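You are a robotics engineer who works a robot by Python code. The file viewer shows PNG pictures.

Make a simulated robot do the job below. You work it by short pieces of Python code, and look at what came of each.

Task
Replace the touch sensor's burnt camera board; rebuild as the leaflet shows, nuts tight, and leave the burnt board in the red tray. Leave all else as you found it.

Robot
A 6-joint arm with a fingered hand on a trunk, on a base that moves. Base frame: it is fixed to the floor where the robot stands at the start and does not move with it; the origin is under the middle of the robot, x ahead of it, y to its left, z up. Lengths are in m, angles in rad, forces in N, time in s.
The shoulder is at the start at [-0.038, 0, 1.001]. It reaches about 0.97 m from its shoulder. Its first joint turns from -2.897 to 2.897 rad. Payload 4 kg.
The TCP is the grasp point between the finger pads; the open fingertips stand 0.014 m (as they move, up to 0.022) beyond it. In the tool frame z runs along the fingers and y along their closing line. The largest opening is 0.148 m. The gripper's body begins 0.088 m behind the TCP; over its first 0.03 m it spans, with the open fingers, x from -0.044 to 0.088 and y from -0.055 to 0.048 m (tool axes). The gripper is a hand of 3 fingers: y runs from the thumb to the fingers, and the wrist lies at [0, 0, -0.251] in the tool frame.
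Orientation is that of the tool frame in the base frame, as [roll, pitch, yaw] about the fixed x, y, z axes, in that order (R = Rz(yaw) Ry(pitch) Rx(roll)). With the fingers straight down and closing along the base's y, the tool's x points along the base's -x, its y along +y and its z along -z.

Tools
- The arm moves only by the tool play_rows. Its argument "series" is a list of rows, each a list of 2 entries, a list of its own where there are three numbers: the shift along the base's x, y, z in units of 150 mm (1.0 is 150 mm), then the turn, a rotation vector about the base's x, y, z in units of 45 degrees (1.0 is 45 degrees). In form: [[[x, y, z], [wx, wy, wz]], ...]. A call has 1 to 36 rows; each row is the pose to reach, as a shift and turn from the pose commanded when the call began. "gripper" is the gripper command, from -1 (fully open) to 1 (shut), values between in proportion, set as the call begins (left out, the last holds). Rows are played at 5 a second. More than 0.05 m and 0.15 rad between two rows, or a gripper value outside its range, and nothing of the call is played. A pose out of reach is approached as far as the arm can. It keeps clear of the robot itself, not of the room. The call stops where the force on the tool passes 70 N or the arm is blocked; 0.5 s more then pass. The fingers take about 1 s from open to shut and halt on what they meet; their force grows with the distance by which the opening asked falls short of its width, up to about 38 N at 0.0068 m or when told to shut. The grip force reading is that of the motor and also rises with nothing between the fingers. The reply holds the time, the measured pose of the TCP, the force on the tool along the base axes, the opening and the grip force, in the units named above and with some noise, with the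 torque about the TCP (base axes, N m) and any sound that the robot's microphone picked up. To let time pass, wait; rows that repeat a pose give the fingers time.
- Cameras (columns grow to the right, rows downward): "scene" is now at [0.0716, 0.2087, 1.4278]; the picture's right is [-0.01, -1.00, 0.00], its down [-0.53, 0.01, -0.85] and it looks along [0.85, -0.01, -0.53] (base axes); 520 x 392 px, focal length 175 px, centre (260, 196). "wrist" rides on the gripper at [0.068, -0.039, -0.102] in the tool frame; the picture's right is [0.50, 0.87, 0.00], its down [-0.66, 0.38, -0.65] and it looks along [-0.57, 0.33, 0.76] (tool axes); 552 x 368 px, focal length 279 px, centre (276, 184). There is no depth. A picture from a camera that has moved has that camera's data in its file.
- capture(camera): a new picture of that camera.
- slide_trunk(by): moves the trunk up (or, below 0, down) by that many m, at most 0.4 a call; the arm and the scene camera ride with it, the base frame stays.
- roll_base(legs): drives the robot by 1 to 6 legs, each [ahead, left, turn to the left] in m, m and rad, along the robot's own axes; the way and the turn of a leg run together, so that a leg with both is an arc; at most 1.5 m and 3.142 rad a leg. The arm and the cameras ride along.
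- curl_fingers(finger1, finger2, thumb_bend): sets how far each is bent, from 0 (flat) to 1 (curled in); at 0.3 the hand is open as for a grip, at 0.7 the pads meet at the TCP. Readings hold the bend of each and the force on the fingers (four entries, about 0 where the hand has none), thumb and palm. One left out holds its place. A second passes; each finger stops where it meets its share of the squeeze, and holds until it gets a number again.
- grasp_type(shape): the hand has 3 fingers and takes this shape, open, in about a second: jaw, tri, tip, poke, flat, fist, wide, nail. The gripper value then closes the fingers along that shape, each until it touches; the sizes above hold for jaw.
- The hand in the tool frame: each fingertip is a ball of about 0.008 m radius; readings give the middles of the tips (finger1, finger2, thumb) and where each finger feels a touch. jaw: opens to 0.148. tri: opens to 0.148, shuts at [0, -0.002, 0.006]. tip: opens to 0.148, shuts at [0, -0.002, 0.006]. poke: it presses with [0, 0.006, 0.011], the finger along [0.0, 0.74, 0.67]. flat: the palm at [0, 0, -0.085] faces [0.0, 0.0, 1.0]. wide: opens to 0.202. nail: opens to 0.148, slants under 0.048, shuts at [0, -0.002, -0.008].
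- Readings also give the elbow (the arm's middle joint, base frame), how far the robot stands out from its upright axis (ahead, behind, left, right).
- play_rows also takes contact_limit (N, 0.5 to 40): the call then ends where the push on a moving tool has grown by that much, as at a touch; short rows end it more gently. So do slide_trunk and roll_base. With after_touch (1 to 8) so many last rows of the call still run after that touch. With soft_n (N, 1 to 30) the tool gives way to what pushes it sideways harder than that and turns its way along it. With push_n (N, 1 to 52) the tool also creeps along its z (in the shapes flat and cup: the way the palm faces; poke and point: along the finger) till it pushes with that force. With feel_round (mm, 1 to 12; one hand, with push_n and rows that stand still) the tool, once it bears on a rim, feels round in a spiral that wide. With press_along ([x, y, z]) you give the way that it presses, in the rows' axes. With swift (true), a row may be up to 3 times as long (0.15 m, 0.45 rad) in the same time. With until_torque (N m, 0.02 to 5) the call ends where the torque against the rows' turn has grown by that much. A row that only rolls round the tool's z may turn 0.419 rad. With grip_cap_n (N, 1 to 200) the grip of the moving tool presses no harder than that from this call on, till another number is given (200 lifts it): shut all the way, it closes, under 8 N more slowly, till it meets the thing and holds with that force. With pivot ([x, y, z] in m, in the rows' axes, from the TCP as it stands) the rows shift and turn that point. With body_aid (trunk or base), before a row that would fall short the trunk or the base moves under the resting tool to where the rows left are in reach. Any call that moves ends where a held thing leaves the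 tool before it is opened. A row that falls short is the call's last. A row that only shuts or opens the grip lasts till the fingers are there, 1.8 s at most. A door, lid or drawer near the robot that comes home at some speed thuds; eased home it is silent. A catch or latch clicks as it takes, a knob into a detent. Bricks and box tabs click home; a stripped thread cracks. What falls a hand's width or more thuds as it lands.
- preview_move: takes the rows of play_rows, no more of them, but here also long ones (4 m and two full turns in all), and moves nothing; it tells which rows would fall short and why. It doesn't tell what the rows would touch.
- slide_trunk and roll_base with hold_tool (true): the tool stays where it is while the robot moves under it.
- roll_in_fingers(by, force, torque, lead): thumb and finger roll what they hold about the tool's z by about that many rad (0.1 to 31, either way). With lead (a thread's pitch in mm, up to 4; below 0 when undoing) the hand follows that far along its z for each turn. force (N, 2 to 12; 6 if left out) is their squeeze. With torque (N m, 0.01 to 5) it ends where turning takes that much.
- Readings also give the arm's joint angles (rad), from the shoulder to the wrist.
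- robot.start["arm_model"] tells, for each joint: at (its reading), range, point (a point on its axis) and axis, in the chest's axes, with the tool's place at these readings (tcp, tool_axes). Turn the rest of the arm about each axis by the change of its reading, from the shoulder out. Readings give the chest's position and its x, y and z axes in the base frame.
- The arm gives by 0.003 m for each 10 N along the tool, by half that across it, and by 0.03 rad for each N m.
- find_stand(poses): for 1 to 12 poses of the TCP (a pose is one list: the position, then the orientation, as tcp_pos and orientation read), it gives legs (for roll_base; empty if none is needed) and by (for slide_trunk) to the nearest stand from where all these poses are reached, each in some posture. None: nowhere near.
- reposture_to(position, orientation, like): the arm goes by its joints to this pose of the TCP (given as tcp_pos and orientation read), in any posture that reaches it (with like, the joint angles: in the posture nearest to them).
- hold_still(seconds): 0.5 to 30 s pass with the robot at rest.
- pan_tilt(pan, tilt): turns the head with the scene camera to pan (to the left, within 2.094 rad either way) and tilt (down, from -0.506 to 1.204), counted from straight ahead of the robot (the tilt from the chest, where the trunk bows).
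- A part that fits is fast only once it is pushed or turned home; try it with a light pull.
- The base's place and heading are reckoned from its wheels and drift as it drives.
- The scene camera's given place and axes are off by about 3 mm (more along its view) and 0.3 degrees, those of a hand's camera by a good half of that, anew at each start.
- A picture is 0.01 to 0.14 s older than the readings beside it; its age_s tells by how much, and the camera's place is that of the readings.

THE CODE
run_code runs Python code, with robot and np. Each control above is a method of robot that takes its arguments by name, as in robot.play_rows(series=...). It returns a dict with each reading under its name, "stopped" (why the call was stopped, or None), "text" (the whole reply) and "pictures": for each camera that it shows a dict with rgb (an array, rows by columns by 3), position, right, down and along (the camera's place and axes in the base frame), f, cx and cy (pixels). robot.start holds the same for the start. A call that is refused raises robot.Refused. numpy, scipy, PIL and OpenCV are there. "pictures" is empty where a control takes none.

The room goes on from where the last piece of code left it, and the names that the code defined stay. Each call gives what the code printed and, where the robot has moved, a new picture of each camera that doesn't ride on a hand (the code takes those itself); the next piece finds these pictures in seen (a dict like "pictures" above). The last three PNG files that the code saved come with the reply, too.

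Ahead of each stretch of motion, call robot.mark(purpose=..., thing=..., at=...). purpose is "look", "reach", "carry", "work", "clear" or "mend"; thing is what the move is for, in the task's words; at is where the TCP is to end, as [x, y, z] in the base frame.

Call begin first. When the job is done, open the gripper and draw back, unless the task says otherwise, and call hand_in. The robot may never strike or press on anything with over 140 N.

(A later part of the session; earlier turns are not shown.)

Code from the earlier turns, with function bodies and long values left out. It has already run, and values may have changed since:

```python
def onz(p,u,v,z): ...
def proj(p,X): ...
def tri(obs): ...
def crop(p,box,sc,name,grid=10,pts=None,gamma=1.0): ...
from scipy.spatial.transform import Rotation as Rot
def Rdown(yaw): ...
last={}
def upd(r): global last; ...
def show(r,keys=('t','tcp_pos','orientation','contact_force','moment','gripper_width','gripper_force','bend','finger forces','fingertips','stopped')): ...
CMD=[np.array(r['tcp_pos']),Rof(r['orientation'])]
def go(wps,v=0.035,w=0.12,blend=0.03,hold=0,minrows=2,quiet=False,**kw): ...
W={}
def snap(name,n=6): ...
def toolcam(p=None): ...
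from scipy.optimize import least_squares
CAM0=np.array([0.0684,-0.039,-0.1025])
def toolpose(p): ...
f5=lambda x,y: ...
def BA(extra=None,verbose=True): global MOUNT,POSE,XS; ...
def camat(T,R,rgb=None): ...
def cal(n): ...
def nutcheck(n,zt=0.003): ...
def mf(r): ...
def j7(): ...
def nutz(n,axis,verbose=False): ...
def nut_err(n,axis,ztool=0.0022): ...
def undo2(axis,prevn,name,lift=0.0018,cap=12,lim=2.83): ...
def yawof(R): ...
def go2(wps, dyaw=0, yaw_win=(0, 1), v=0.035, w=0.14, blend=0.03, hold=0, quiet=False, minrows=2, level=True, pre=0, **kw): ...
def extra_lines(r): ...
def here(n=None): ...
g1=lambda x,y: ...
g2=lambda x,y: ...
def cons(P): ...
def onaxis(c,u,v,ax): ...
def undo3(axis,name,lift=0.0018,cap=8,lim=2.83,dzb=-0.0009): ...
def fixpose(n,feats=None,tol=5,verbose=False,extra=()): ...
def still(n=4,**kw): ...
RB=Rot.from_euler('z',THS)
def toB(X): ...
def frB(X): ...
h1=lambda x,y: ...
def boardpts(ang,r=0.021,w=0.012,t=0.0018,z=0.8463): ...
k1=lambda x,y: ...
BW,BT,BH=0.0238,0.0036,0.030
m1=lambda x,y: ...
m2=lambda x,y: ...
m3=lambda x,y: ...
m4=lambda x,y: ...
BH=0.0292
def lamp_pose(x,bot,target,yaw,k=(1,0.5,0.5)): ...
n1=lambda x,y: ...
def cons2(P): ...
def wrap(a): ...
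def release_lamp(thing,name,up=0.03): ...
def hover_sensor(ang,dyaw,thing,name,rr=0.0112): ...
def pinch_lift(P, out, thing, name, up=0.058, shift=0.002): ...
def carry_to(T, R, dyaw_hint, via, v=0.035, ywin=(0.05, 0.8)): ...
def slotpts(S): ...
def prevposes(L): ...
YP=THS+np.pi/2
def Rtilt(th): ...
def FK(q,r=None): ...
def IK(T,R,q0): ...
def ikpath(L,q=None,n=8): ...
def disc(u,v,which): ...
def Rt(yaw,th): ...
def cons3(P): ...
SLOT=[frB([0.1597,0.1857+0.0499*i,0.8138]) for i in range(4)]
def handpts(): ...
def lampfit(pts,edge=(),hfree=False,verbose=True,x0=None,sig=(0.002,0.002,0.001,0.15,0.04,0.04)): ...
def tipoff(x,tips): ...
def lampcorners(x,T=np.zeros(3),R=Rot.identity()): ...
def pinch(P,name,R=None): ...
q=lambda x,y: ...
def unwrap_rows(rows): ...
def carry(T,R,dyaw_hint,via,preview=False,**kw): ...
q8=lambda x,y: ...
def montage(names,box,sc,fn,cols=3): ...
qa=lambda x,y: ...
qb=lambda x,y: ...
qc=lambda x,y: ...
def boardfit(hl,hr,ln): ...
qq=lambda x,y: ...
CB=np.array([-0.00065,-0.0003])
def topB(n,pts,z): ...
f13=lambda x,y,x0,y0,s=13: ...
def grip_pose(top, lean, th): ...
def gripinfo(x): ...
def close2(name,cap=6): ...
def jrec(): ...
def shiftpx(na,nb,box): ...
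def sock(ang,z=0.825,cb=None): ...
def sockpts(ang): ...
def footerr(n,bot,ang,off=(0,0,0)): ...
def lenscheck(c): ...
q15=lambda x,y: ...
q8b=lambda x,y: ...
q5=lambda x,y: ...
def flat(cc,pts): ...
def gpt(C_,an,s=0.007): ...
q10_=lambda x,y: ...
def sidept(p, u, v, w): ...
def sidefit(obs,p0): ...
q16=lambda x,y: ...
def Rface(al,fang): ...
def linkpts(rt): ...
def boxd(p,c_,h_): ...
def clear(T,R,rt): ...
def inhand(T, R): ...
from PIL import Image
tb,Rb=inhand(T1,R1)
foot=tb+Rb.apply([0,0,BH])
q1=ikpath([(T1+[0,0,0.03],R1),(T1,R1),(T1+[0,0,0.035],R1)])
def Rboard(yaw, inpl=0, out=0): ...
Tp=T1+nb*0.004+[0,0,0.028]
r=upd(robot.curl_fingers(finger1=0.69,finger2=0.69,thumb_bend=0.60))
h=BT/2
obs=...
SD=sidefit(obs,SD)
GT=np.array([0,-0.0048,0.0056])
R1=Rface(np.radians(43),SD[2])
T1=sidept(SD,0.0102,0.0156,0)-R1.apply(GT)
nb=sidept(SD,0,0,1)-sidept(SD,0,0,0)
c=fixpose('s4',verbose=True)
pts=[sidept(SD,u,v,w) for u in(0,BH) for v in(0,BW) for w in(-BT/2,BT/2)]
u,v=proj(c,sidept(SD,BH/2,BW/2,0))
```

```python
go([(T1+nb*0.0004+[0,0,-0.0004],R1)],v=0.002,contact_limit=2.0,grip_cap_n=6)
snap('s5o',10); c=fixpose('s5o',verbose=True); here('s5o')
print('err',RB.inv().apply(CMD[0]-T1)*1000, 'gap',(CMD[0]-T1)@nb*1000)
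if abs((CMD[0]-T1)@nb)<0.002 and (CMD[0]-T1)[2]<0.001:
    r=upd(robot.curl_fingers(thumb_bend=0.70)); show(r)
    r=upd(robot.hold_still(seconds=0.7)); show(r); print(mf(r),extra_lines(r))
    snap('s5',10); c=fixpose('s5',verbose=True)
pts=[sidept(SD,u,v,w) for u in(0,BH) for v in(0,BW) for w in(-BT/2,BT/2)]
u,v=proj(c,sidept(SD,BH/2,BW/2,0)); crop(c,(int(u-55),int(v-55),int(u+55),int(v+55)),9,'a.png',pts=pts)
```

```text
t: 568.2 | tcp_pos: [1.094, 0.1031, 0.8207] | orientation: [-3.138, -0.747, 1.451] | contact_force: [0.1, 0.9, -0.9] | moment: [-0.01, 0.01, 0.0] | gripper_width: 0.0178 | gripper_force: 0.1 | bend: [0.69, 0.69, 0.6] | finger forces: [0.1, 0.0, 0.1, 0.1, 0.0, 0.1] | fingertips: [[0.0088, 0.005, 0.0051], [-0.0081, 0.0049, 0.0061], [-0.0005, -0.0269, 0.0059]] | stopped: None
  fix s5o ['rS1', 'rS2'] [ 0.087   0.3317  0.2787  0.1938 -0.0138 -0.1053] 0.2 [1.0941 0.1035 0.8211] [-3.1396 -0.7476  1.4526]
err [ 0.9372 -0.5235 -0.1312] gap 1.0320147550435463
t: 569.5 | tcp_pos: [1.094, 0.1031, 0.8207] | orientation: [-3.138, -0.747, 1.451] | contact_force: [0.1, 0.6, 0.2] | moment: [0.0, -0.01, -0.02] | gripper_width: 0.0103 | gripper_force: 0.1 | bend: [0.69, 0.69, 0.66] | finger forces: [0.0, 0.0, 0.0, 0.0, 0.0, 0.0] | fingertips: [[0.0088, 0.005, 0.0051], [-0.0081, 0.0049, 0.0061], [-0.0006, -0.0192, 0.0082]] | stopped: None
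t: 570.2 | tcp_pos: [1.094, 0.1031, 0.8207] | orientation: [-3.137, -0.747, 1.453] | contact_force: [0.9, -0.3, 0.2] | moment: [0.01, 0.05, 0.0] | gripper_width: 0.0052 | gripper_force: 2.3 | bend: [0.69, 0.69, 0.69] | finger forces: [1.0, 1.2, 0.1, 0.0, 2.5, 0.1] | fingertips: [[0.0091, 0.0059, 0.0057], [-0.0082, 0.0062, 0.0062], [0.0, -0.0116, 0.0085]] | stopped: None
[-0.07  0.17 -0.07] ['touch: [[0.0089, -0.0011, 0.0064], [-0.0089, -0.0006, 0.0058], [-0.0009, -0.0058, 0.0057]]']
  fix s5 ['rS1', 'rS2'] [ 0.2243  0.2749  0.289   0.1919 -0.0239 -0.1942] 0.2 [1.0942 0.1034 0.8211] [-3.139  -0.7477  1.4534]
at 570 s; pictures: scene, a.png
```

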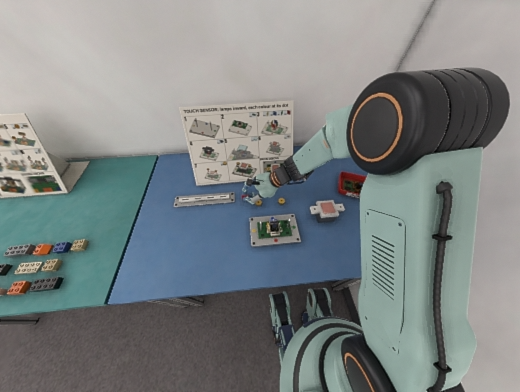

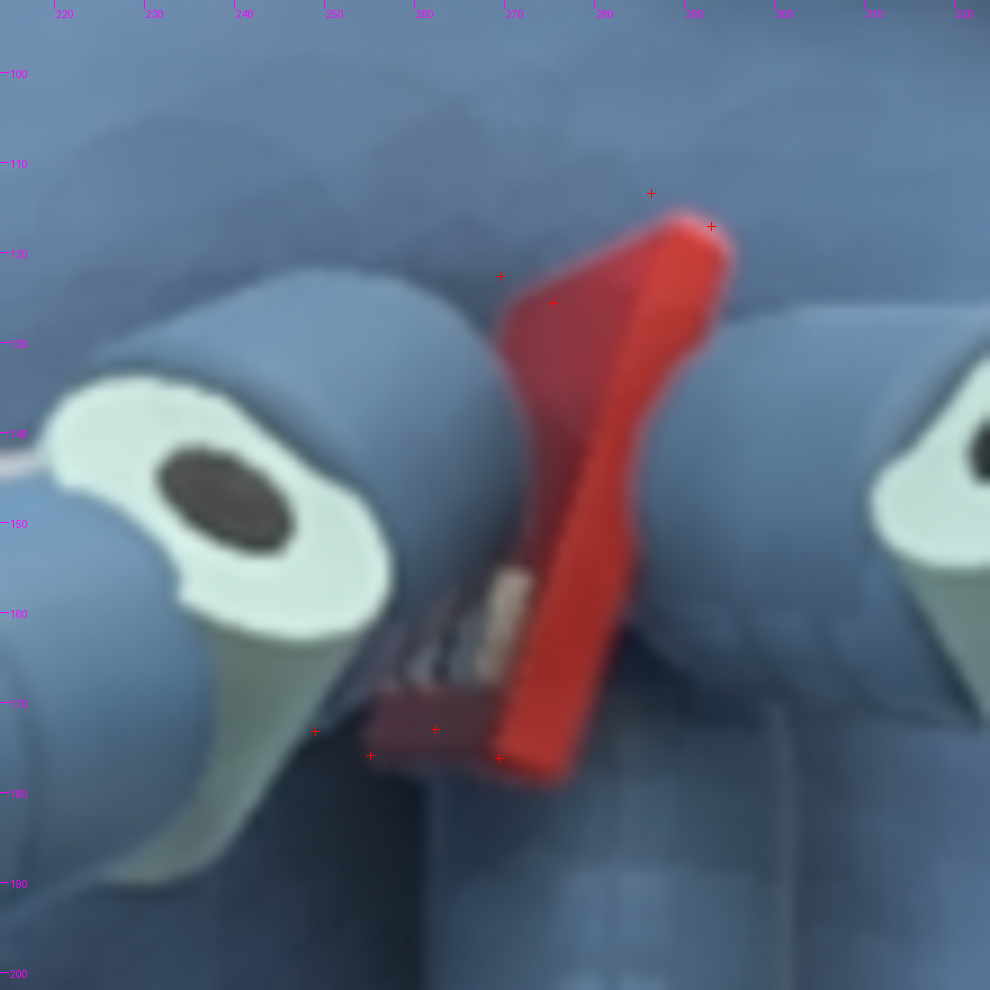

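```python
here('s5')
robot.mark(purpose='carry',thing='red lamp board',at=list(frB([0.1597,0.175,0.83])))
r=go([(CMD[0]+[0,0,0.02],None)],v=0.004,hold=1); print(extra_lines(r))
snap('s6',10); c=fixpose('s6',verbose=True)
montage(['s5','s6'],(235,100,325,190),8,'a.png',cols=2)
print(shiftpx('s5','s6',(266,165,282,183)))
```

```text
t: 571.9 | tcp_pos: [1.0936, 0.1035, 0.8401] | orientation: [-3.137, -0.747, 1.453] | contact_force: [0.1, -0.9, 0.2] | moment: [-0.01, 0.0, -0.02] | gripper_width: 0.0031 | gripper_force: 6.0 | bend: [0.69, 0.68, 0.69] | finger forces: [2.2, 3.3, 0.0, 0.0, 5.9, 0.0] | fingertips: [[0.0082, 0.0049, 0.0064], [-0.0098, 0.0056, 0.007], [0.0006, -0.0108, 0.0072]] | stopped: None
['touch: [[0.0078, -0.0008, 0.005], [-0.0101, 0.0003, 0.0058], [-0.0021, -0.0059, 0.0064]]']
  fix s6 ['sBL', 'rS1', 'rS2'] [ 0.4886  0.5671  0.3822  0.2475 -0.0375 -0.9861] 0.4 [1.0931 0.1033 0.8408] [-3.1393 -0.7479  1.4536]
(array([1.75, 3.25]), 0.9694170951843262)
at 572 s; pictures: scene, a.png
```

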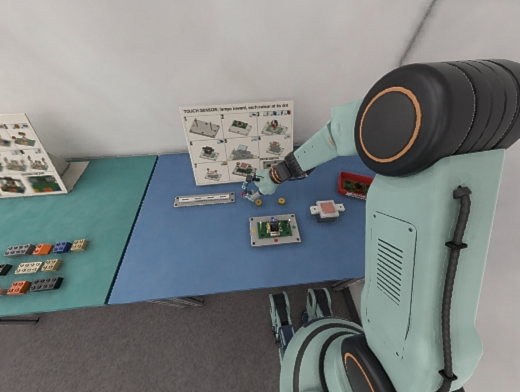

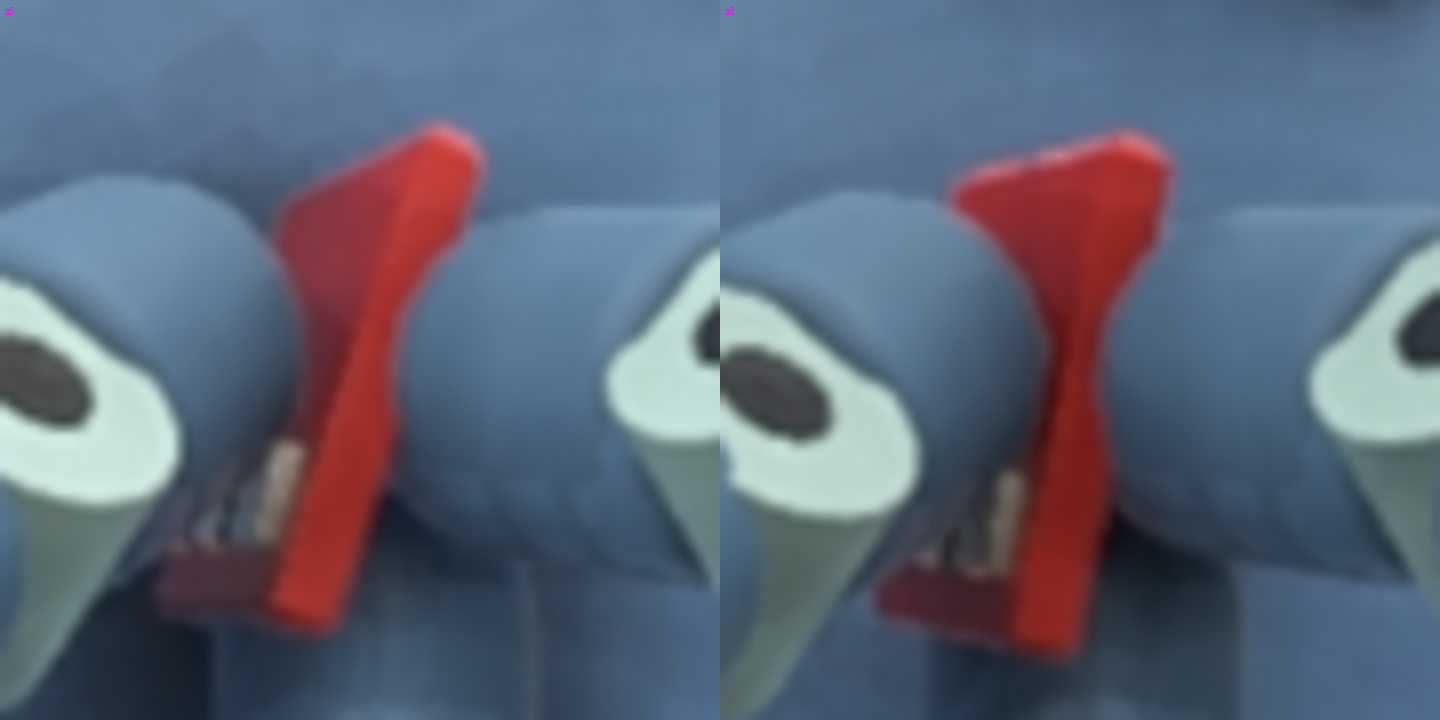

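```python
tb,Rb=inhand(*POSE['s5o'])
def fit2(pts,x0,sig=(0.003,0.003,0.003,0.3,0.3,0.3),touch=None):
    tc=toolcam()
    P=lambda x,sx,sy,top: x[:3]+Rot.from_rotvec(x[3:6]).apply([sx*BW/2,sy*BT/2,0 if top else BH])
    def res(x):
        o=[(proj(tc,P(x,*k))-np.array(uv))/0.5 for k,uv in pts.items()]+[(x-x0[:6])/np.array(sig)]
        if touch is not None:
            for t in touch: o.append([(Rot.from_rotvec(x[3:6]).inv().apply(np.array(t)-x[:3])[1]-BT/2)/0.0006])
        return np.concatenate(o)
    s=least_squares(res,np.array(x0[:6],float),x_scale=[.001]*3+[.02]*3); x=s.x
    print('top',(x[:3]*1000).round(2),'rot',np.degrees(x[3:6]).round(1),'foot',(P(x,0,0,0)*1000).round(2),'res',np.abs(s.fun).max().round(1)); return x
def showfit(n,x,box,sc,fn):
    pts=[x[:3]+Rot.from_rotvec(x[3:6]).apply([sx*BW/2,sy*BT/2,z]) for sx in(-1,1) for sy in(-1,1) for z in(0,BH)]
    tc=dict(toolcam()); tc['rgb']=W[n]['rgb']; crop(tc,box,sc,fn,pts=pts)
x00=np.r_[tb,Rb.as_rotvec()]; print(x00)
pts={(1,-1,0):(286.3,115.8),(1,1,0):(292.3,119),(-1,-1,0):(263.2,123.8),(1,-1,1):(271.5,180.8),(1,1,1):(280,182.7),(-1,-1,1):(254,176.5)}
x6=fit2(pts,x00,touch=[[0.0078,-0.0008,0.005],[-0.0101,0.0003,0.0058]])
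print(tipoff(x6,last['fingertips']),tipoff(x6,[[0.0078,-0.0008,0.005],[-0.0101,0.0003,0.0058],[-0.0021,-0.0059,0.0064]]))
print('normal',Rot.from_rotvec(x6[3:]).apply([0,1,0]))
showfit('s6',x6,(235,105,315,195),11,'a.png')
```

```text
[-0.0097 -0.0058  0.0015  0.0008  0.8232 -0.0019]
top [-10.76  -1.44   1.72] rot [13.7 47.9  1.7] foot [10.78 -7.23 20.56] res 2.5
[array([10.1,  8.5, 15.8]), array([-2.4,  8.1,  2.7]), array([ 2.5, -7.1, 13.8])] [array([10.1,  2.6, 15.7]), array([-2.3,  2.6,  2.8]), array([ 1.9, -2.7, 10.3])]
normal [0.0676 0.9728 0.2215]
at 572 s; pictures: a.png
```

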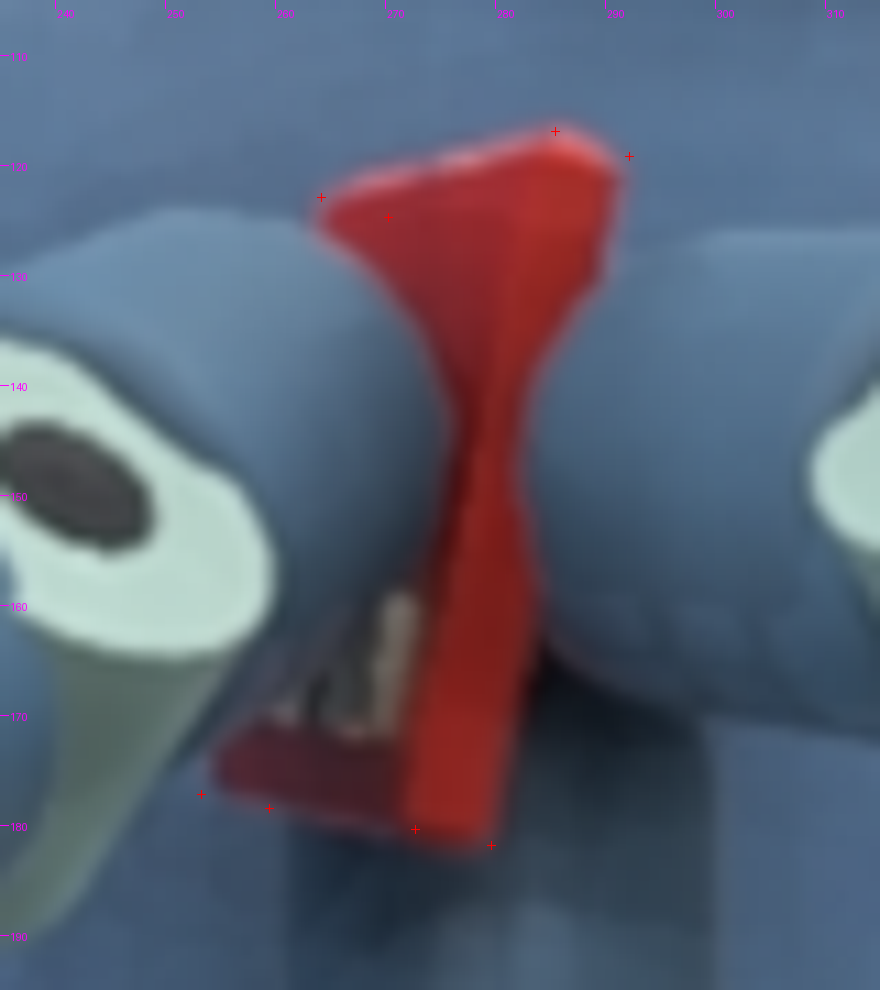

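```python
r=upd(robot.hold_still(seconds=0.6)); show(r); print(extra_lines(r))
snap('s7',10); c=fixpose('s7',verbose=True)
montage(['s6','s7'],(235,100,325,190),8,'a.png',cols=2)
print(shiftpx('s6','s7',(266,168,284,186)),shiftpx('s6','s7',(260,112,296,128)))
```

```text
t: 572.5 | tcp_pos: [1.0936, 0.1035, 0.8401] | orientation: [-3.137, -0.747, 1.453] | contact_force: [-0.2, 0.1, 0.0] | moment: [0.0, 0.0, -0.02] | gripper_width: 0.0031 | gripper_force: 5.9 | bend: [0.69, 0.68, 0.69] | finger forces: [2.2, 3.2, 0.0, 0.0, 5.9, 0.2] | fingertips: [[0.0082, 0.0049, 0.0064], [-0.0098, 0.0056, 0.007], [0.0006, -0.0108, 0.0072]] | stopped: None
['touch: [[0.008, -0.001, 0.0049], [-0.0103, -0.0002, 0.0061], [-0.0017, -0.0056, 0.0054]]']
  fix s7 ['sBL', 'rS1', 'rS2'] [ 0.505   0.562   0.4108  0.2512 -0.0377 -0.9558] 0.4 [1.0931 0.1032 0.8408] [-3.1394 -0.7479  1.4539]
(array([0., 0.]), 0.9992399215698242) (array([0., 0.]), 0.9992320537567139)
at 573 s; pictures: scene, a.png
```

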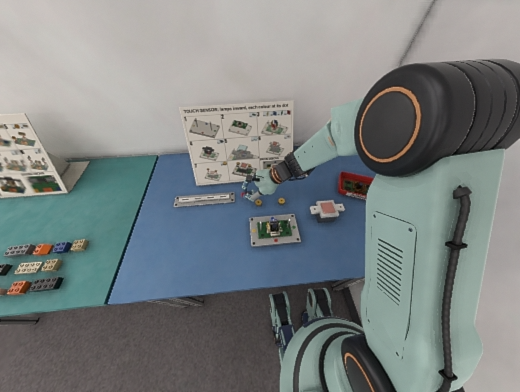

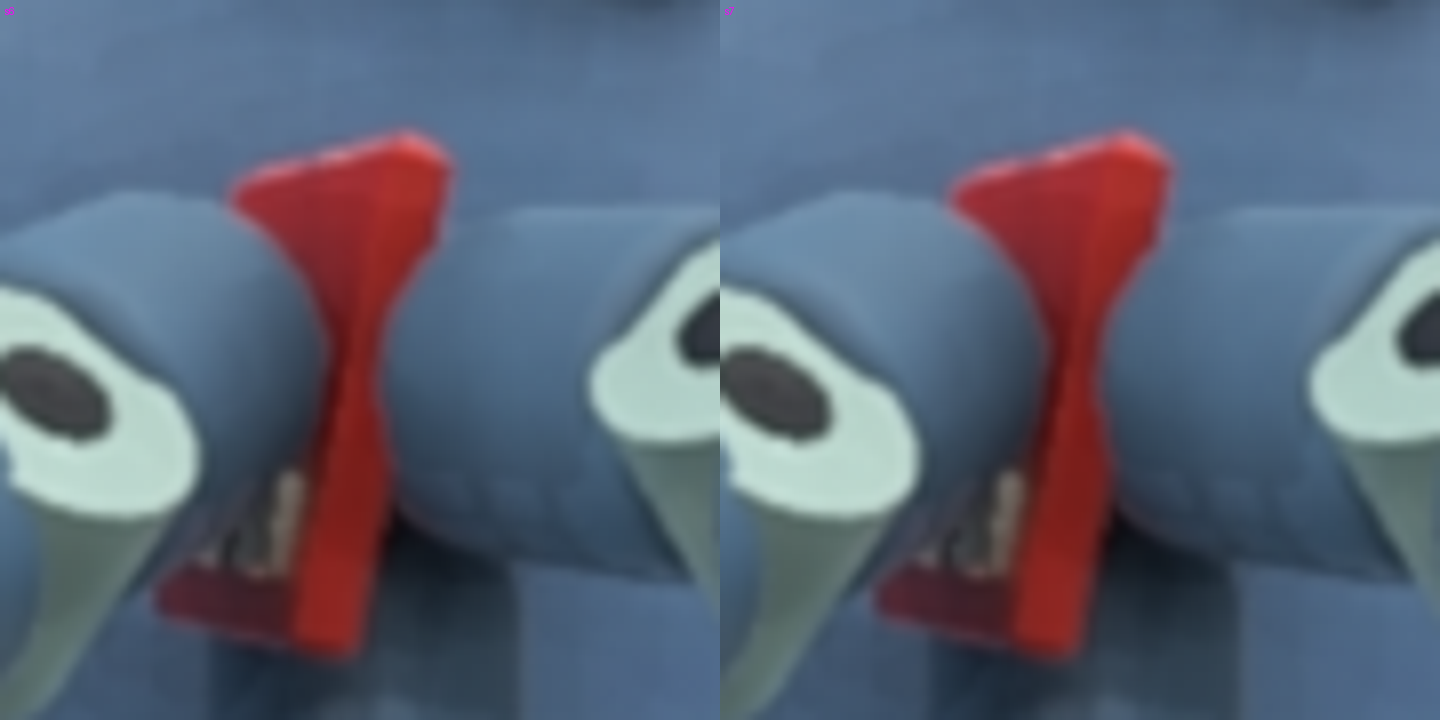

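```python
here('s7')
pts={(1,-1,0):(286.0,116.0),(1,1,0):(291.8,119.2),(-1,-1,0):(263.2,123.6),(1,-1,1):(271.3,181.0),(1,1,1):(279.8,182.9),(-1,-1,1):(253.8,176.8)}
x6=fit2(pts,x00,sig=(0.002,0.004,0.002,0.3,0.1,0.3))
x6t=fit2(pts,x00,sig=(0.002,0.004,0.002,0.3,0.1,0.3),touch=[[0.008,-0.001,0.005],[-0.0102,0.0,0.006]])
print(tipoff(x6,last['fingertips']))
Rb6=Rot.from_rotvec(x6[3:]); foot6=x6[:3]+Rb6.apply([0,0,BH])
for inpl in(0,4):
  for out in(0,-4,4):
    R2=Rboard(YP,np.radians(inpl),np.radians(out))*Rb6.inv(); Sb=frB([0.1597,0.1857,0.8138-0.004]); T2=Sb-R2.apply(foot6)
    print(inpl,out,'tool z in B',RB.inv().apply(R2.apply([0,0,1])).round(2),'cam',toB(T2+R2.apply(CAM0)))
    clear(T2,R2,(0.010,0.011,0.011))
    Rm=CMD[1]*Rot.from_rotvec([0,0,np.pi/2]); 
    ikpath([((CMD[0]+T2)/2+[0,0,0.02],Rm),(T2+[0,0,0.012],R2),(T2,R2)])
```

```text
top [-10.22  -1.88   0.57] rot [13.6 48.   1.3] foot [11.34 -7.68 19.38] res 1.9
top [-10.77  -1.52   1.53] rot [13.8 48.1  1.5] foot [10.83 -7.38 20.29] res 2.3
[array([ 8.8,  9.2, 16. ]), array([-3.6,  8.7,  3. ]), array([ 1.4, -6.5, 14. ])]
0 0 tool z in B [-0.22  0.73 -0.64] cam [0.2125 0.0616 0.84  ]
{'table': (np.float64(0.0115), 1), 'nut': (np.float64(0.0514), 30), 'base': (np.float64(0.0088), 30), 'bar': (np.float64(0.002), 30), 'leaflet': (np.float64(0.0199), 1)}
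[-0.21  0.39  1.9   1.19  0.68  1.02] err 0.0000 
[-0.22  0.65  1.5   0.95  1.12  2.75] err 0.0000 
[-0.22  0.67  1.5   0.96  1.11  2.73] err 0.0000 
0 -4 tool z in B [-0.26  0.73 -0.63] cam [0.2145 0.0616 0.8362]
{'table': (np.float64(0.007), 1), 'nut': (np.float64(0.0524), 30), 'base': (np.float64(0.0098), 30), 'bar': (np.float64(0.0024), 30), 'leaflet': (np.float64(0.0185), 1)}
[-0.21  0.39  1.9   1.19  0.68  1.02] err 0.0000 
[-0.21  0.69  1.44  0.93  1.19  2.82] err 0.0000 
[-0.21  0.71  1.44  0.94  1.18  2.81] err 0.0000 
0 4 tool z in B [-0.17  0.73 -0.66] cam [0.2103 0.0616 0.8436]
{'table': (np.float64(0.0122), 30), 'nut': (np.float64(0.0504), 30), 'base': (np.float64(0.0077), 30), 'bar': (np.float64(0.0016), 30), 'leaflet': (np.float64(0.0217), 1)}
[-0.21  0.39  1.91  1.19  0.68  1.02] err 0.0000 
[-0.22  0.62  1.56  0.98  1.06  2.67] err 0.0000 
[-0.22  0.64  1.56  0.99  1.05  2.65] err 0.0000 
4 0 tool z in B [-0.22  0.69 -0.69] cam [0.2125 0.064  0.8485]
{'table': (np.float64(0.0147), 30), 'nut': (np.float64(0.056), 30), 'base': (np.float64(0.0102), 30), 'bar': (np.float64(0.0026), 30), 'leaflet': (np.float64(0.0225), 1)}
[-0.21  0.39  1.9   1.19  0.68  1.02] err 0.0000 
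[-0.24  0.64  1.48  0.88  1.1   2.84] err 0.0000 
[-0.24  0.66  1.49  0.89  1.08  2.82] err 0.0000 
4 -4 tool z in B [-0.26  0.69 -0.68] cam [0.2145 0.0638 0.8448]
{'table': (np.float64(0.0153), 30), 'nut': (np.float64(0.057), 30), 'base': (np.float64(0.0108), 30), 'bar': (np.float64(0.0031), 30), 'leaflet': (np.float64(0.0211), 1)}
[-0.21  0.39  1.9   1.19  0.68  1.03] err 0.0000 
[-0.23  0.67  1.43  0.86  1.16  2.91] err 0.0000 
[-0.23  0.69  1.43  0.87  1.15  2.89] err 0.0000 
4 4 tool z in B [-0.17  0.69 -0.71] cam [0.2103 0.0643 0.8521]
{'table': (np.float64(0.0141), 30), 'nut': (np.float64(0.0549), 30), 'base': (np.float64(0.0096), 30), 'bar': (np.float64(0.0022), 30), 'leaflet': (np.float64(0.0243), 1)}
[-0.21  0.39  1.91  1.19  0.68  1.02] err 0.0000 
[-0.25  0.6   1.54  0.9   1.03  2.76] err 0.0000 
[-0.25  0.63  1.54  0.91  1.02  2.74] err 0.0000
at 573 s; pictures: none, as the robot has not moved
```

```python
c2=cal('s1'); c3_=cal('s3')
for uv in[(793/2,0),(712/2,690/2)]: print('edge s3',toB(onz(c3_,*uv,0.8015)))
for uv in[(365/2,607/2),(852/2,172/2)]: print('edge s2',toB(onz(c2,*uv,0.8015)))
crop(c2,(240,160,460,368),4,'a.png',grid=20); crop(c3_,(380,0,552,300),3.3,'b.png',grid=20)
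```

```text
edge s3 [0.2408 0.2321 0.8015]
edge s3 [ 0.2515 -0.0264  0.8015]
edge s2 [ 0.2505 -0.1269  0.8015]
edge s2 [0.2388 0.3017 0.8015]
at 573 s; pictures: a.png, b.png
```

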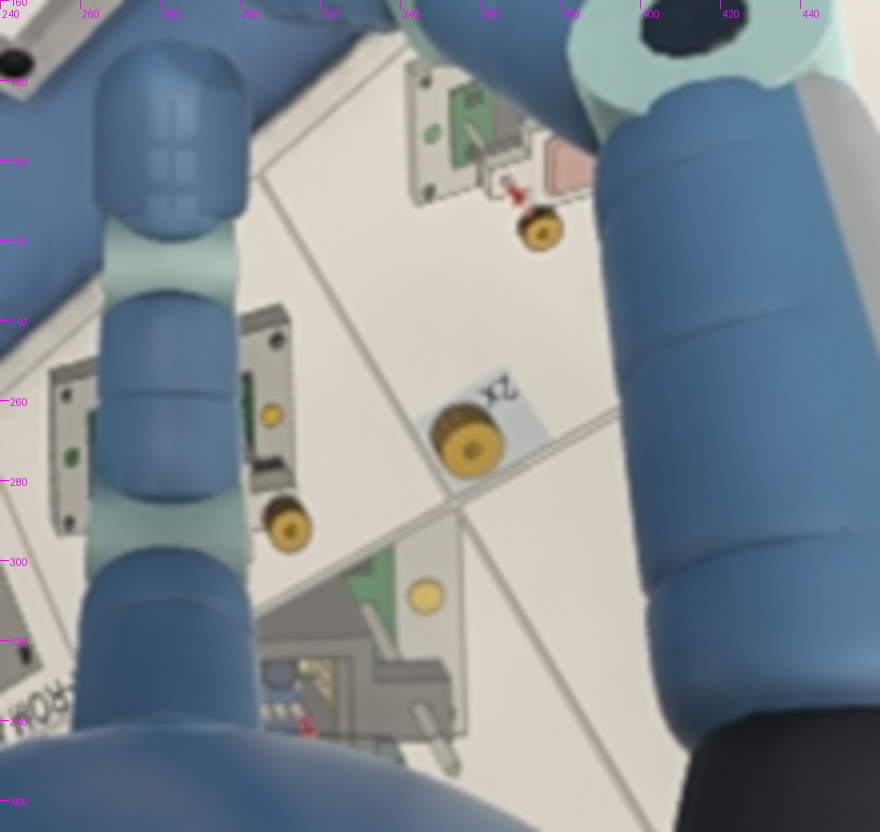

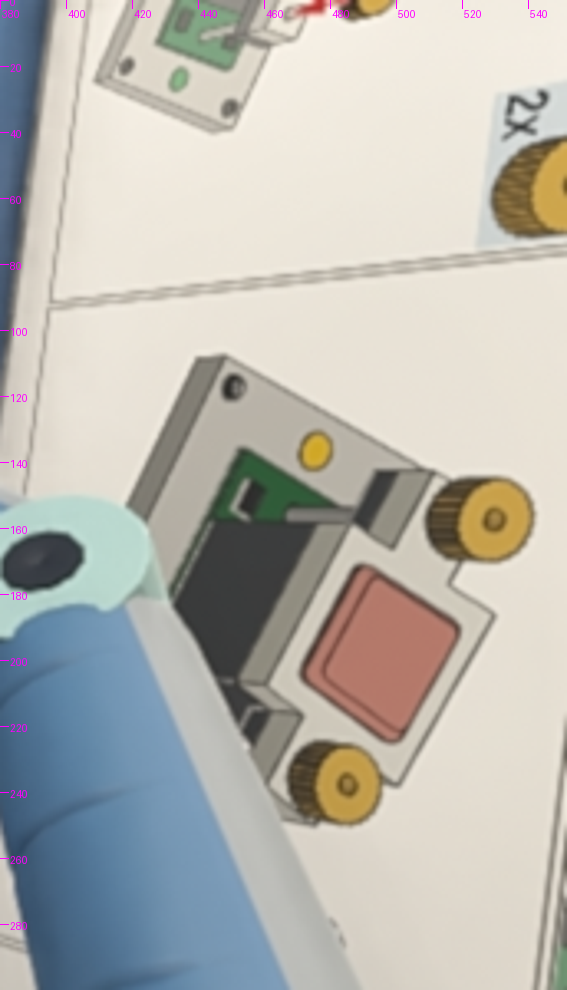

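```python
F_=[((312.5,292.5),(529.8,157.3)),((308,263.7),(475.5,136.5)),((309.3,245),(450.7,116.8)),((305,203.6),(395,92.3)),((348,193.2),(434,24)),((366.8,251.7),(530,28.5))]
LP=[]
for a,b in F_:
    X,e=tri([(c2,*a),(c3_,*b)]); LP.append(toB(X)); print(toB(X),e)
LP=np.array(LP); co=np.linalg.lstsq(np.c_[np.ones(len(LP)),LP[:,1],LP[:,2]-0.8015],LP[:,0],rcond=None)[0]; print(co)
HB=np.array([(x_,y_,z_) for x_ in(0.048,0.088) for y_ in(-0.057,-0.02) for z_ in(-.085,-.136)]+[(x_,y_,z_) for x_ in(-.044,.044) for y_ in(-.048,.048) for z_ in(-.088,-.136,-0.25)]+[(0,-0.056,-0.041),(0.048,0.028,-0.041),(-0.048,0.028,-0.041)])
def pathclear(T,R):
    b=np.array([toB(T+R.apply(p)) for p in HB])
    return (co[0]+co[1]*b[:,1]+co[2]*(b[:,2]-0.8015)-b[:,0]).min(),(b[:,2]-0.8015).min(),np.min([np.linalg.norm(p-[0,0.048,0.875]) for p in b])
R2=Rboard(YP,np.radians(1.5),np.radians(2))*Rb6.inv(); T2=frB([0.1597,0.1857,0.8138+0.008])-R2.apply(foot6)
def rollrows(T,R,sign,via_off,n):
    T0,R0=CMD; Rend=R*Rot.from_rotvec([0,0,-sign*np.pi]); d=(Rend*R0.inv()).as_rotvec()
    wt=np.ones(n); wt[0]=wt[-1]=0.5; u=np.cumsum(wt)/wt.sum(); L=[]
    for t in u: L.append((T0+(T-T0)*t+np.array(via_off)*np.sin(np.pi*t),Rot.from_rotvec(d*t)*R0*Rot.from_rotvec([0,0,sign*np.pi*t])))
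    rows=unwrap_rows([[list(map(float,(p-T0)/0.15)),list(map(float,(r_*R0.inv()).as_rotvec()/(np.pi/4)))] for p,r_ in L]); return rows,L
rows,L=rollrows(T2,R2,1,RB.apply([-0.025,0,0.015]),26)
for p,r_ in L[::2]: print(toB(p).round(3),np.round(pathclear(p,r_),3))
print(robot.preview_move(series=rows)['text'])
```

```text
[0.2811 0.1162 0.8771] [0.0003, 0.0003]
[0.2687 0.1275 0.8554] [0.0002, 0.0002]
[0.2611 0.1399 0.8436] [0.0001, 0.0001]
[0.2429 0.1592 0.8124] [0.0001, 0.0001]
[0.2514 0.2032 0.8292] [0.0002, 0.0002]
[0.2767 0.188  0.8717] [0.0002, 0.0002]
[ 0.2401 -0.0228  0.5802]
[0.148 0.089 0.842] [0.103 0.036 0.086]
[0.142 0.096 0.846] [0.112 0.037 0.074]
[0.137 0.103 0.849] [0.107 0.04  0.072]
[0.133 0.111 0.853] [0.103 0.045 0.081]
[0.13  0.118 0.855] [0.101 0.052 0.097]
[0.128 0.125 0.857] [0.1   0.06  0.088]
[0.128 0.133 0.858] [0.09  0.061 0.083]
[0.129 0.14  0.857] [0.077 0.053 0.08 ]
[0.132 0.147 0.856] [0.057 0.046 0.086]
[0.136 0.155 0.854] [0.042 0.041 0.1  ]
[0.142 0.162 0.852] [0.031 0.038 0.12 ]
[0.148 0.17  0.849] [0.027 0.038 0.128]
[0.155 0.177 0.845] [0.028 0.03  0.128]
every row is in reach
fingertips at the last pose, as now bent (base frame): [[1.084, 0.193, 0.835], [1.082, 0.206, 0.847], [1.099, 0.203, 0.838]]
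at 573 s; pictures: scene
```

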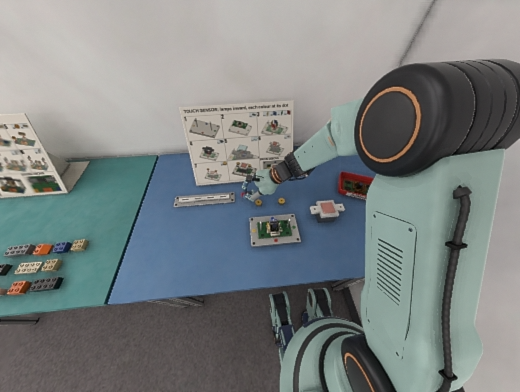

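```python
rows,L=rollrows(T2,R2,1,RB.apply([-0.015,0,0.012]),26); print(np.min([pathclear(p,r_) for p,r_ in L],0))
robot.mark(purpose='carry',thing='red lamp board',at=list(T2-[0,0,0.012]))
r=upd(robot.play_rows(series=rows+[rows[-1]])); show(r); print(j7(),extra_lines(r))
snap('s8',10); c=fixpose('s8',verbose=2); here('s8')
Image.fromarray(W['s8']['rgb']).resize((1104,736),Image.LANCZOS).save('w.png')
SP=[frB([0.1597+a*0.00265,0.1857+0.0499*i+b*0.013,0.8138]) for a in(-1,1) for b in(-1,1) for i in range(4)]
crop(c,(225,75,335,195),8,'a.png',pts=SP)
```

```text
[0.023  0.0266 0.0751]
t: 578.2 | tcp_pos: [1.0903, 0.1966, 0.8452] | orientation: [2.894, 0.802, -1.528] | contact_force: [-0.2, -0.3, -0.5] | moment: [0.01, 0.03, 0.0] | gripper_width: 0.0029 | gripper_force: 5.9 | bend: [0.69, 0.68, 0.69] | finger forces: [2.3, 3.1, 0.0, 0.0, 5.7, 0.0] | fingertips: [[0.0082, 0.0049, 0.0064], [-0.0098, 0.0056, 0.007], [0.0006, -0.0108, 0.0072]] | stopped: None
2.758 ['touch: [[0.0074, -0.0006, 0.0049], [-0.01, 0.0003, 0.0062], [-0.0023, -0.0061, 0.0058]]']
    rS1 [1.2737 3.0295] 1.31
    rS2 [1.7844 3.1544] 1.27
  fix s8 [] [0. 0. 0. 0. 0. 0.] None [1.0897 0.1966 0.8454] [ 2.8941  0.8026 -1.5261]
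at 578 s; pictures: scene, w.png, a.png
```

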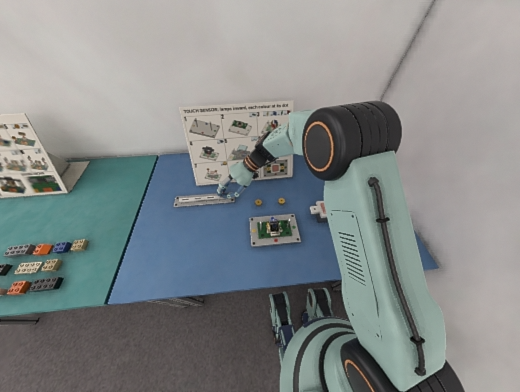

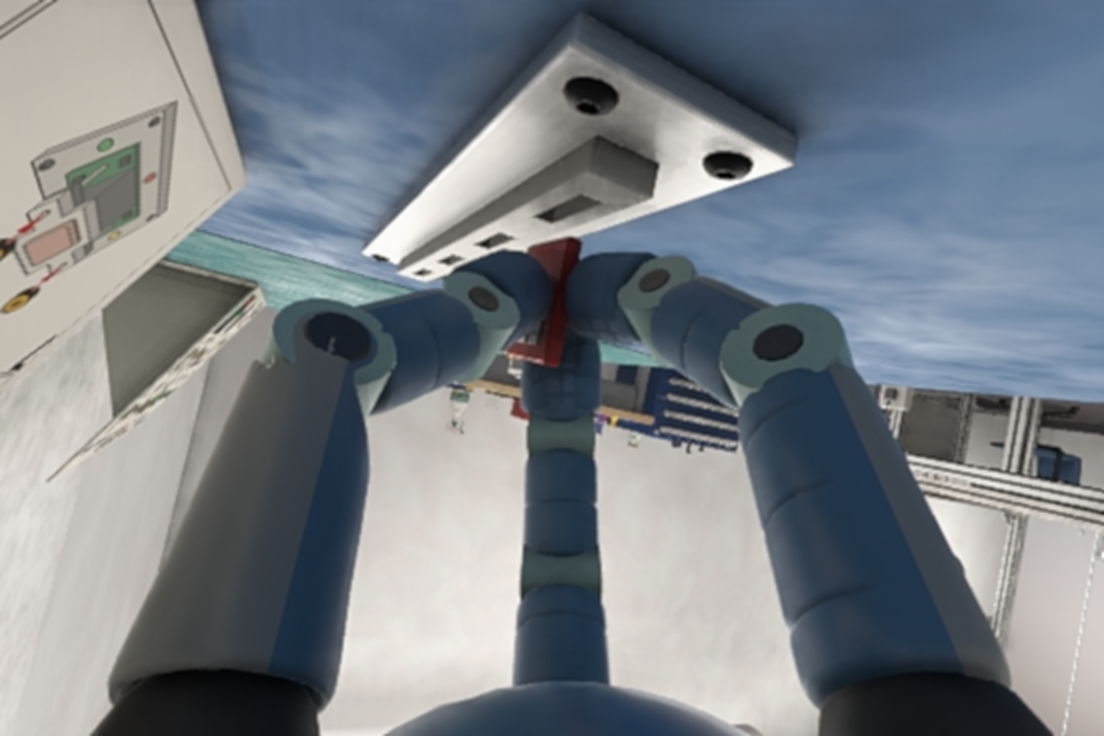

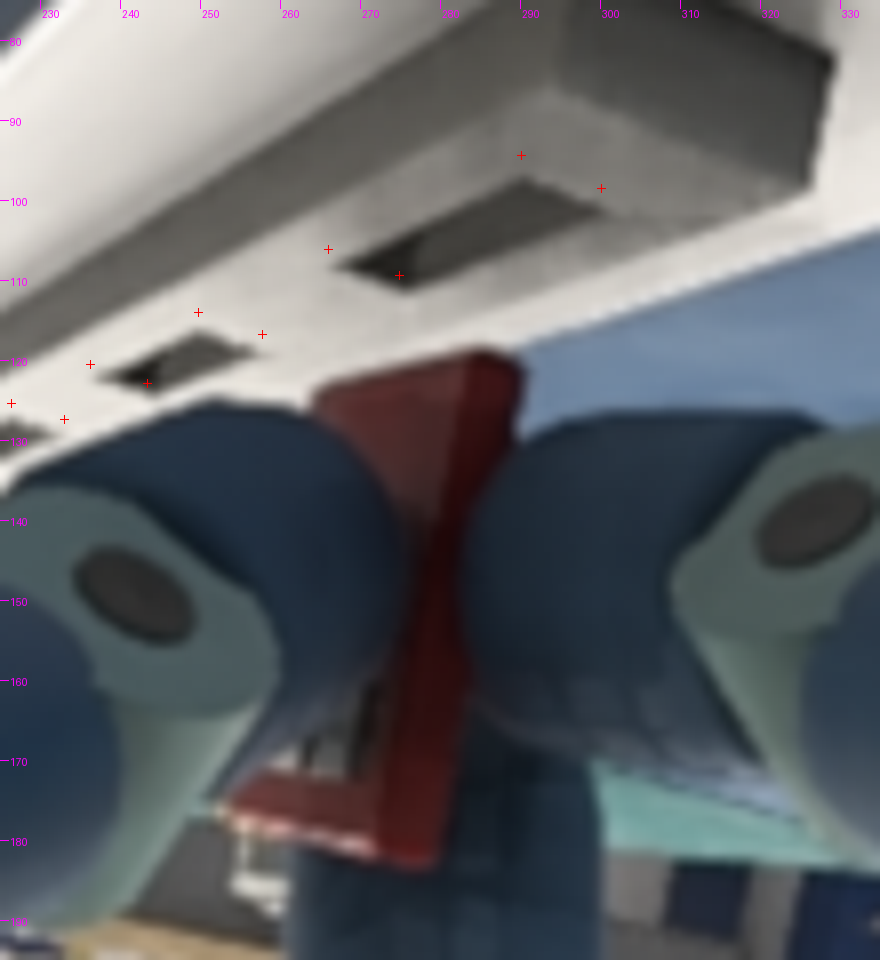

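```python
sp=lambda i,a,b: frB([0.1597+a*0.00265,0.1857+0.0499*i+b*0.013,0.8138])
def fix2(n,L,st=0.001,sr=0.003):
    T0,R0=toolpose(W[n])
    def res(x):
        cc=camat(T0+x[:3],Rot.from_rotvec(x[3:])*R0)
        return np.concatenate([(proj(cc,X)-np.array(uv))/0.4 for X,uv in L]+[x[:3]/st,x[3:]/sr])
    s=least_squares(res,np.zeros(6),x_scale=0.001); x=s.x; POSE[n]=(T0+x[:3],Rot.from_rotvec(x[3:])*R0)
    print('fix',RB.inv().apply(x[:3])*1000,x[3:]*1000,np.abs(s.fun[:-6]).max().round(1)); return cal(n)
c=fix2('s8',[(sp(0,1,-1),(290.3,97.0)),(sp(0,-1,-1),(300.8,101.5)),(sp(0,1,1),(266,108.3)),(sp(0,-1,1),(275.5,111.6)),(sp(1,1,-1),(249.8,116.3)),(sp(1,-1,-1),(257.7,119)),(sp(1,1,1),(236.3,122.2)),(sp(1,-1,1),(243.6,124.4))])
pts={(1,-1,0):(284.0,118.0),(1,1,0):(291.0,120.5),(-1,-1,0):(263.6,123.3),(1,-1,1):(271.8,182.3),(1,1,1):(279.8,183.8),(-1,-1,1):(252.6,176.8)}
x8=fit2(pts,x6,sig=(0.001,0.002,0.001,0.1,0.05,0.1))
def boardB(n,x):
    T,R=POSE[n]; Rr=Rot.from_rotvec(x[3:6])
    for sx in(1,-1): print('foot corner',sx,(toB(T+R.apply(x[:3]+Rr.apply([sx*BW/2,0,BH])))*1000).round(2))
    print('board axes in B\n',(RB.inv()*R*Rr).as_matrix().round(3).T)
boardB('s8',x8)
showfit('s8',x8,(235,105,315,195),11,'a.png')
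```

```text
fix [ 0.2988  0.2242 -1.192 ] [ 0.4286 -0.0025  0.7934] 1.0
top [-11.09  -1.53   1.23] rot [15.  49.5  1.3] foot [10.92 -7.88 19.33] res 1.7
foot corner 1 [160.13 175.23 822.7 ]
foot corner -1 [160.32 198.99 821.36]
board axes in B
 [[-0.008 -0.998  0.056]
 [-0.998  0.005 -0.056]
 [ 0.055 -0.057 -0.997]]
at 578 s; pictures: a.png
```

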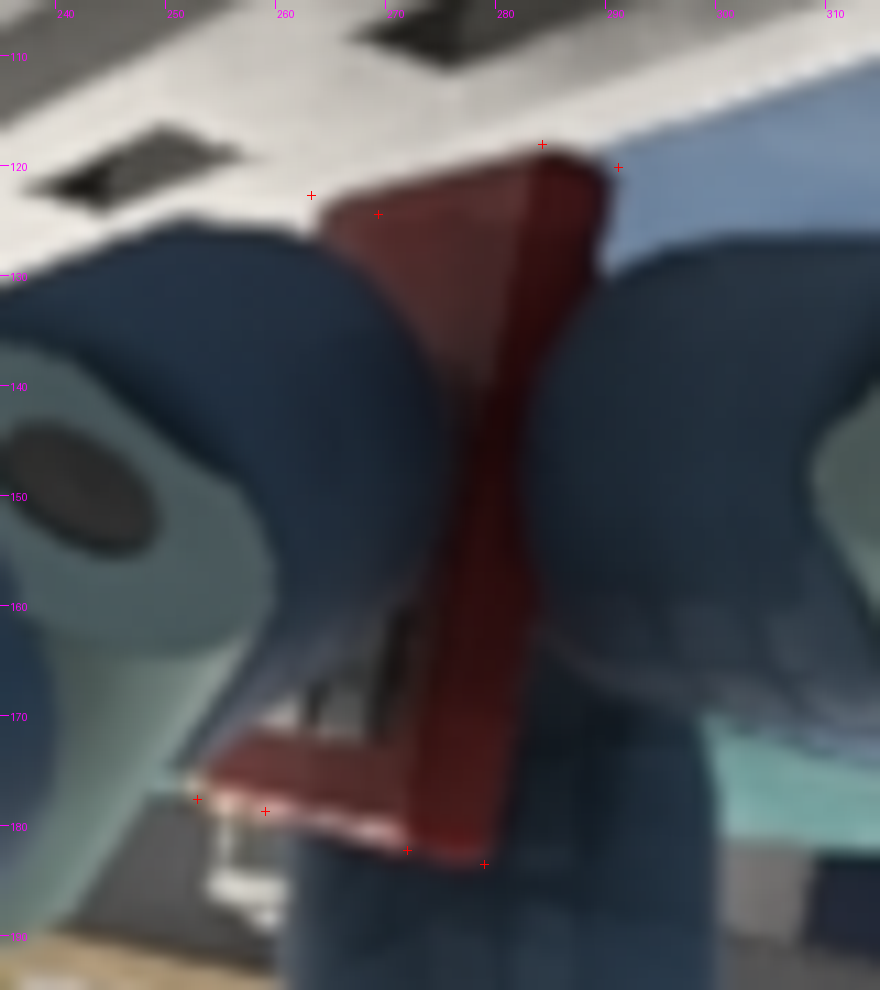

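```python
here('s8')
go([(CMD[0]+RB.apply([-0.0005,-0.0014,-0.0065]),None)],v=0.003,contact_limit=1.5,hold=1)
snap('s9',10); c=fixpose('s9',feats=[]); print(toB(POSE['s9'][0])-toB(toolpose(W['s8'])[0]),j7())
crop(c,(225,85,335,195),9,'a.png',pts=SP)
```

```text
t: 579.5 | tcp_pos: [1.0897, 0.1947, 0.8369] | orientation: [2.896, 0.802, -1.526] | contact_force: [0.1, 0.4, 0.7] | moment: [0.04, -0.04, -0.02] | gripper_width: 0.0029 | gripper_force: 5.8 | bend: [0.69, 0.68, 0.69] | finger forces: [2.1, 3.1, 0.1, 0.0, 5.8, 0.1] | fingertips: [[0.0082, 0.0049, 0.0064], [-0.0098, 0.0056, 0.007], [0.0006, -0.0108, 0.0072]] | stopped: None
[-0.0005 -0.0019 -0.0077] 2.742
at 580 s; pictures: scene, a.png
```

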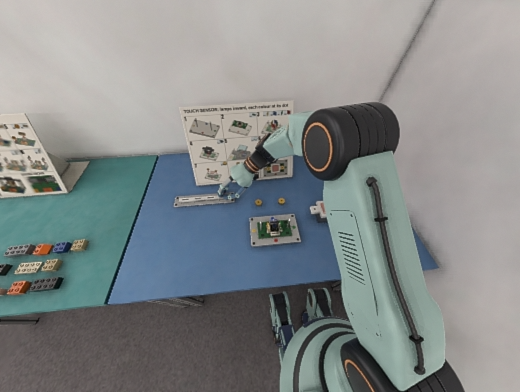

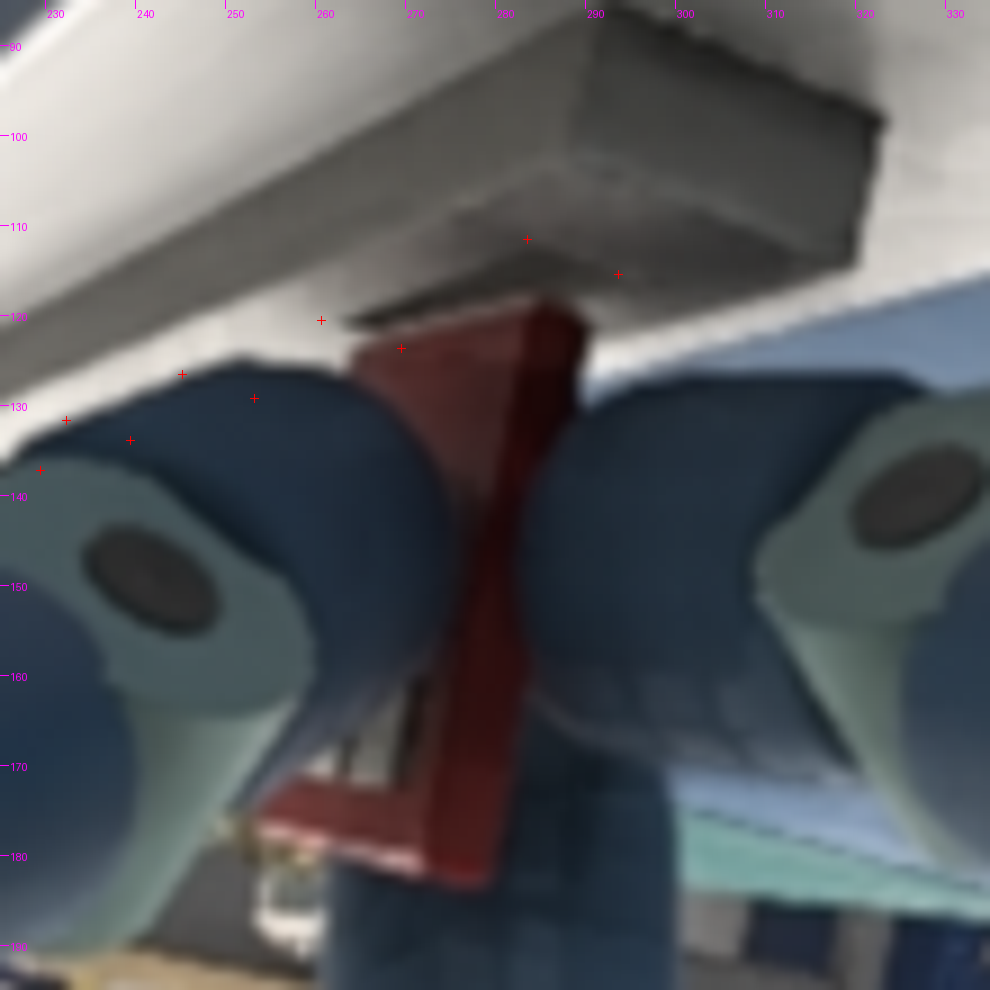

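```python
c=fix2('s9',[(sp(0,1,-1),(284.2,112.3)),(sp(0,-1,-1),(295,116.3)),(sp(0,1,1),(261.8,120.8))])
boardB('s9',x8)
T,R=POSE['s9']; print([ (toB(T+R.apply(t))*1000).round(1) for t in last['fingertips']])
crop(c,(250,100,310,135),16,'a.png',pts=[sp(0,a,b) for a in(-1,1) for b in(-1,1)],gamma=0.6,grid=5)
```

```text
fix [ 0.4881  0.0733 -0.1378] [ 0.883  -0.0926 -0.2929] 1.1
foot corner 1 [159.89 173.14 816.11]
foot corner -1 [160.11 196.9  814.76]
board axes in B
 [[-0.009 -0.998  0.057]
 [-0.998  0.006 -0.058]
 [ 0.057 -0.057 -0.997]]
[array([150.1, 176.3, 828.3]), array([150.2, 189.1, 840.9]), array([165.7, 183.8, 830.5])]
at 580 s; pictures: a.png
```

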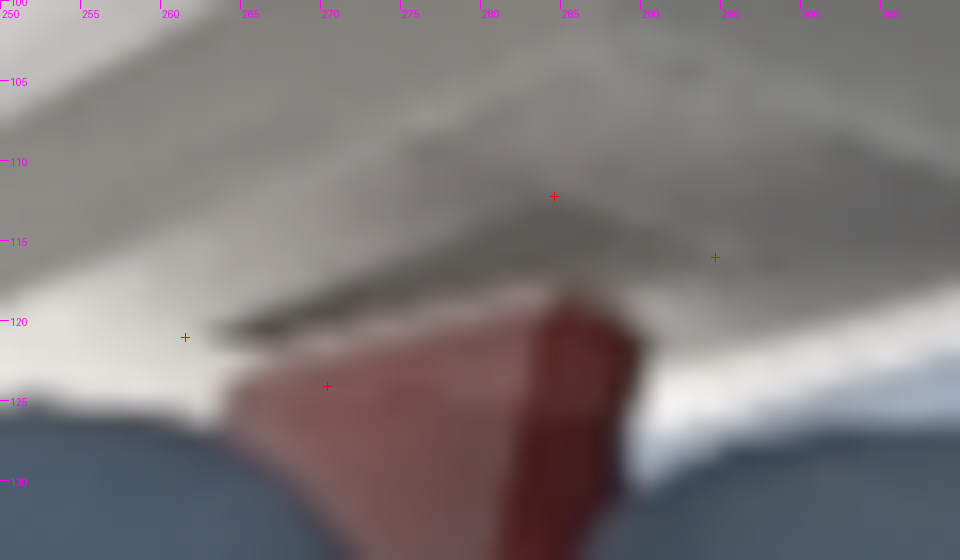

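```python
here('s9')
P0=CMD[0]+RB.apply([-0.0003,0.0005,0])
r=go([(P0+[0,0,-0.0008],None),(P0+[0,0,-0.0058],None)],v=0.0012,blend=0.001,contact_limit=1.2,hold=1); print(mf(r),extra_lines(r),j7())
snap('s10',10); c=fixpose('s10',feats=[]); print(toB(POSE['s10'][0])-toB(toolpose(W['s9'])[0]))
crop(c,(225,85,335,195),9,'a.png',pts=SP,gamma=0.7)
```

```text
t: 580.7 | tcp_pos: [1.0898, 0.194, 0.8379] | orientation: [2.896, 0.802, -1.526] | contact_force: [0.3, 0.7, 0.3] | moment: [0.02, 0.01, 0.04] | gripper_width: 0.0026 | gripper_force: 6.1 | bend: [0.69, 0.68, 0.69] | finger forces: [2.3, 3.0, 0.0, 0.0, 6.4, 0.1] | fingertips: [[0.0082, 0.0049, 0.0064], [-0.0098, 0.0056, 0.007], [0.0006, -0.0108, 0.0072]] | stopped: stopped in row 4: the force on the tool changed by as much as was asked; the commanded pose now lies on the row's line, as far along as the tool got
[0.3 0.7 0.3] ['touch: [[0.0072, -0.0004, 0.0048], [-0.0101, -0.0001, 0.006], [-0.002, -0.0058, 0.0067]]', "stopped in row 4: the force on the tool changed by as much as was asked; the commanded pose now lies on the row's line, as far along as the tool got"] 2.738
[-0.0007 -0.     -0.0004]
at 581 s; pictures: scene, a.png
```

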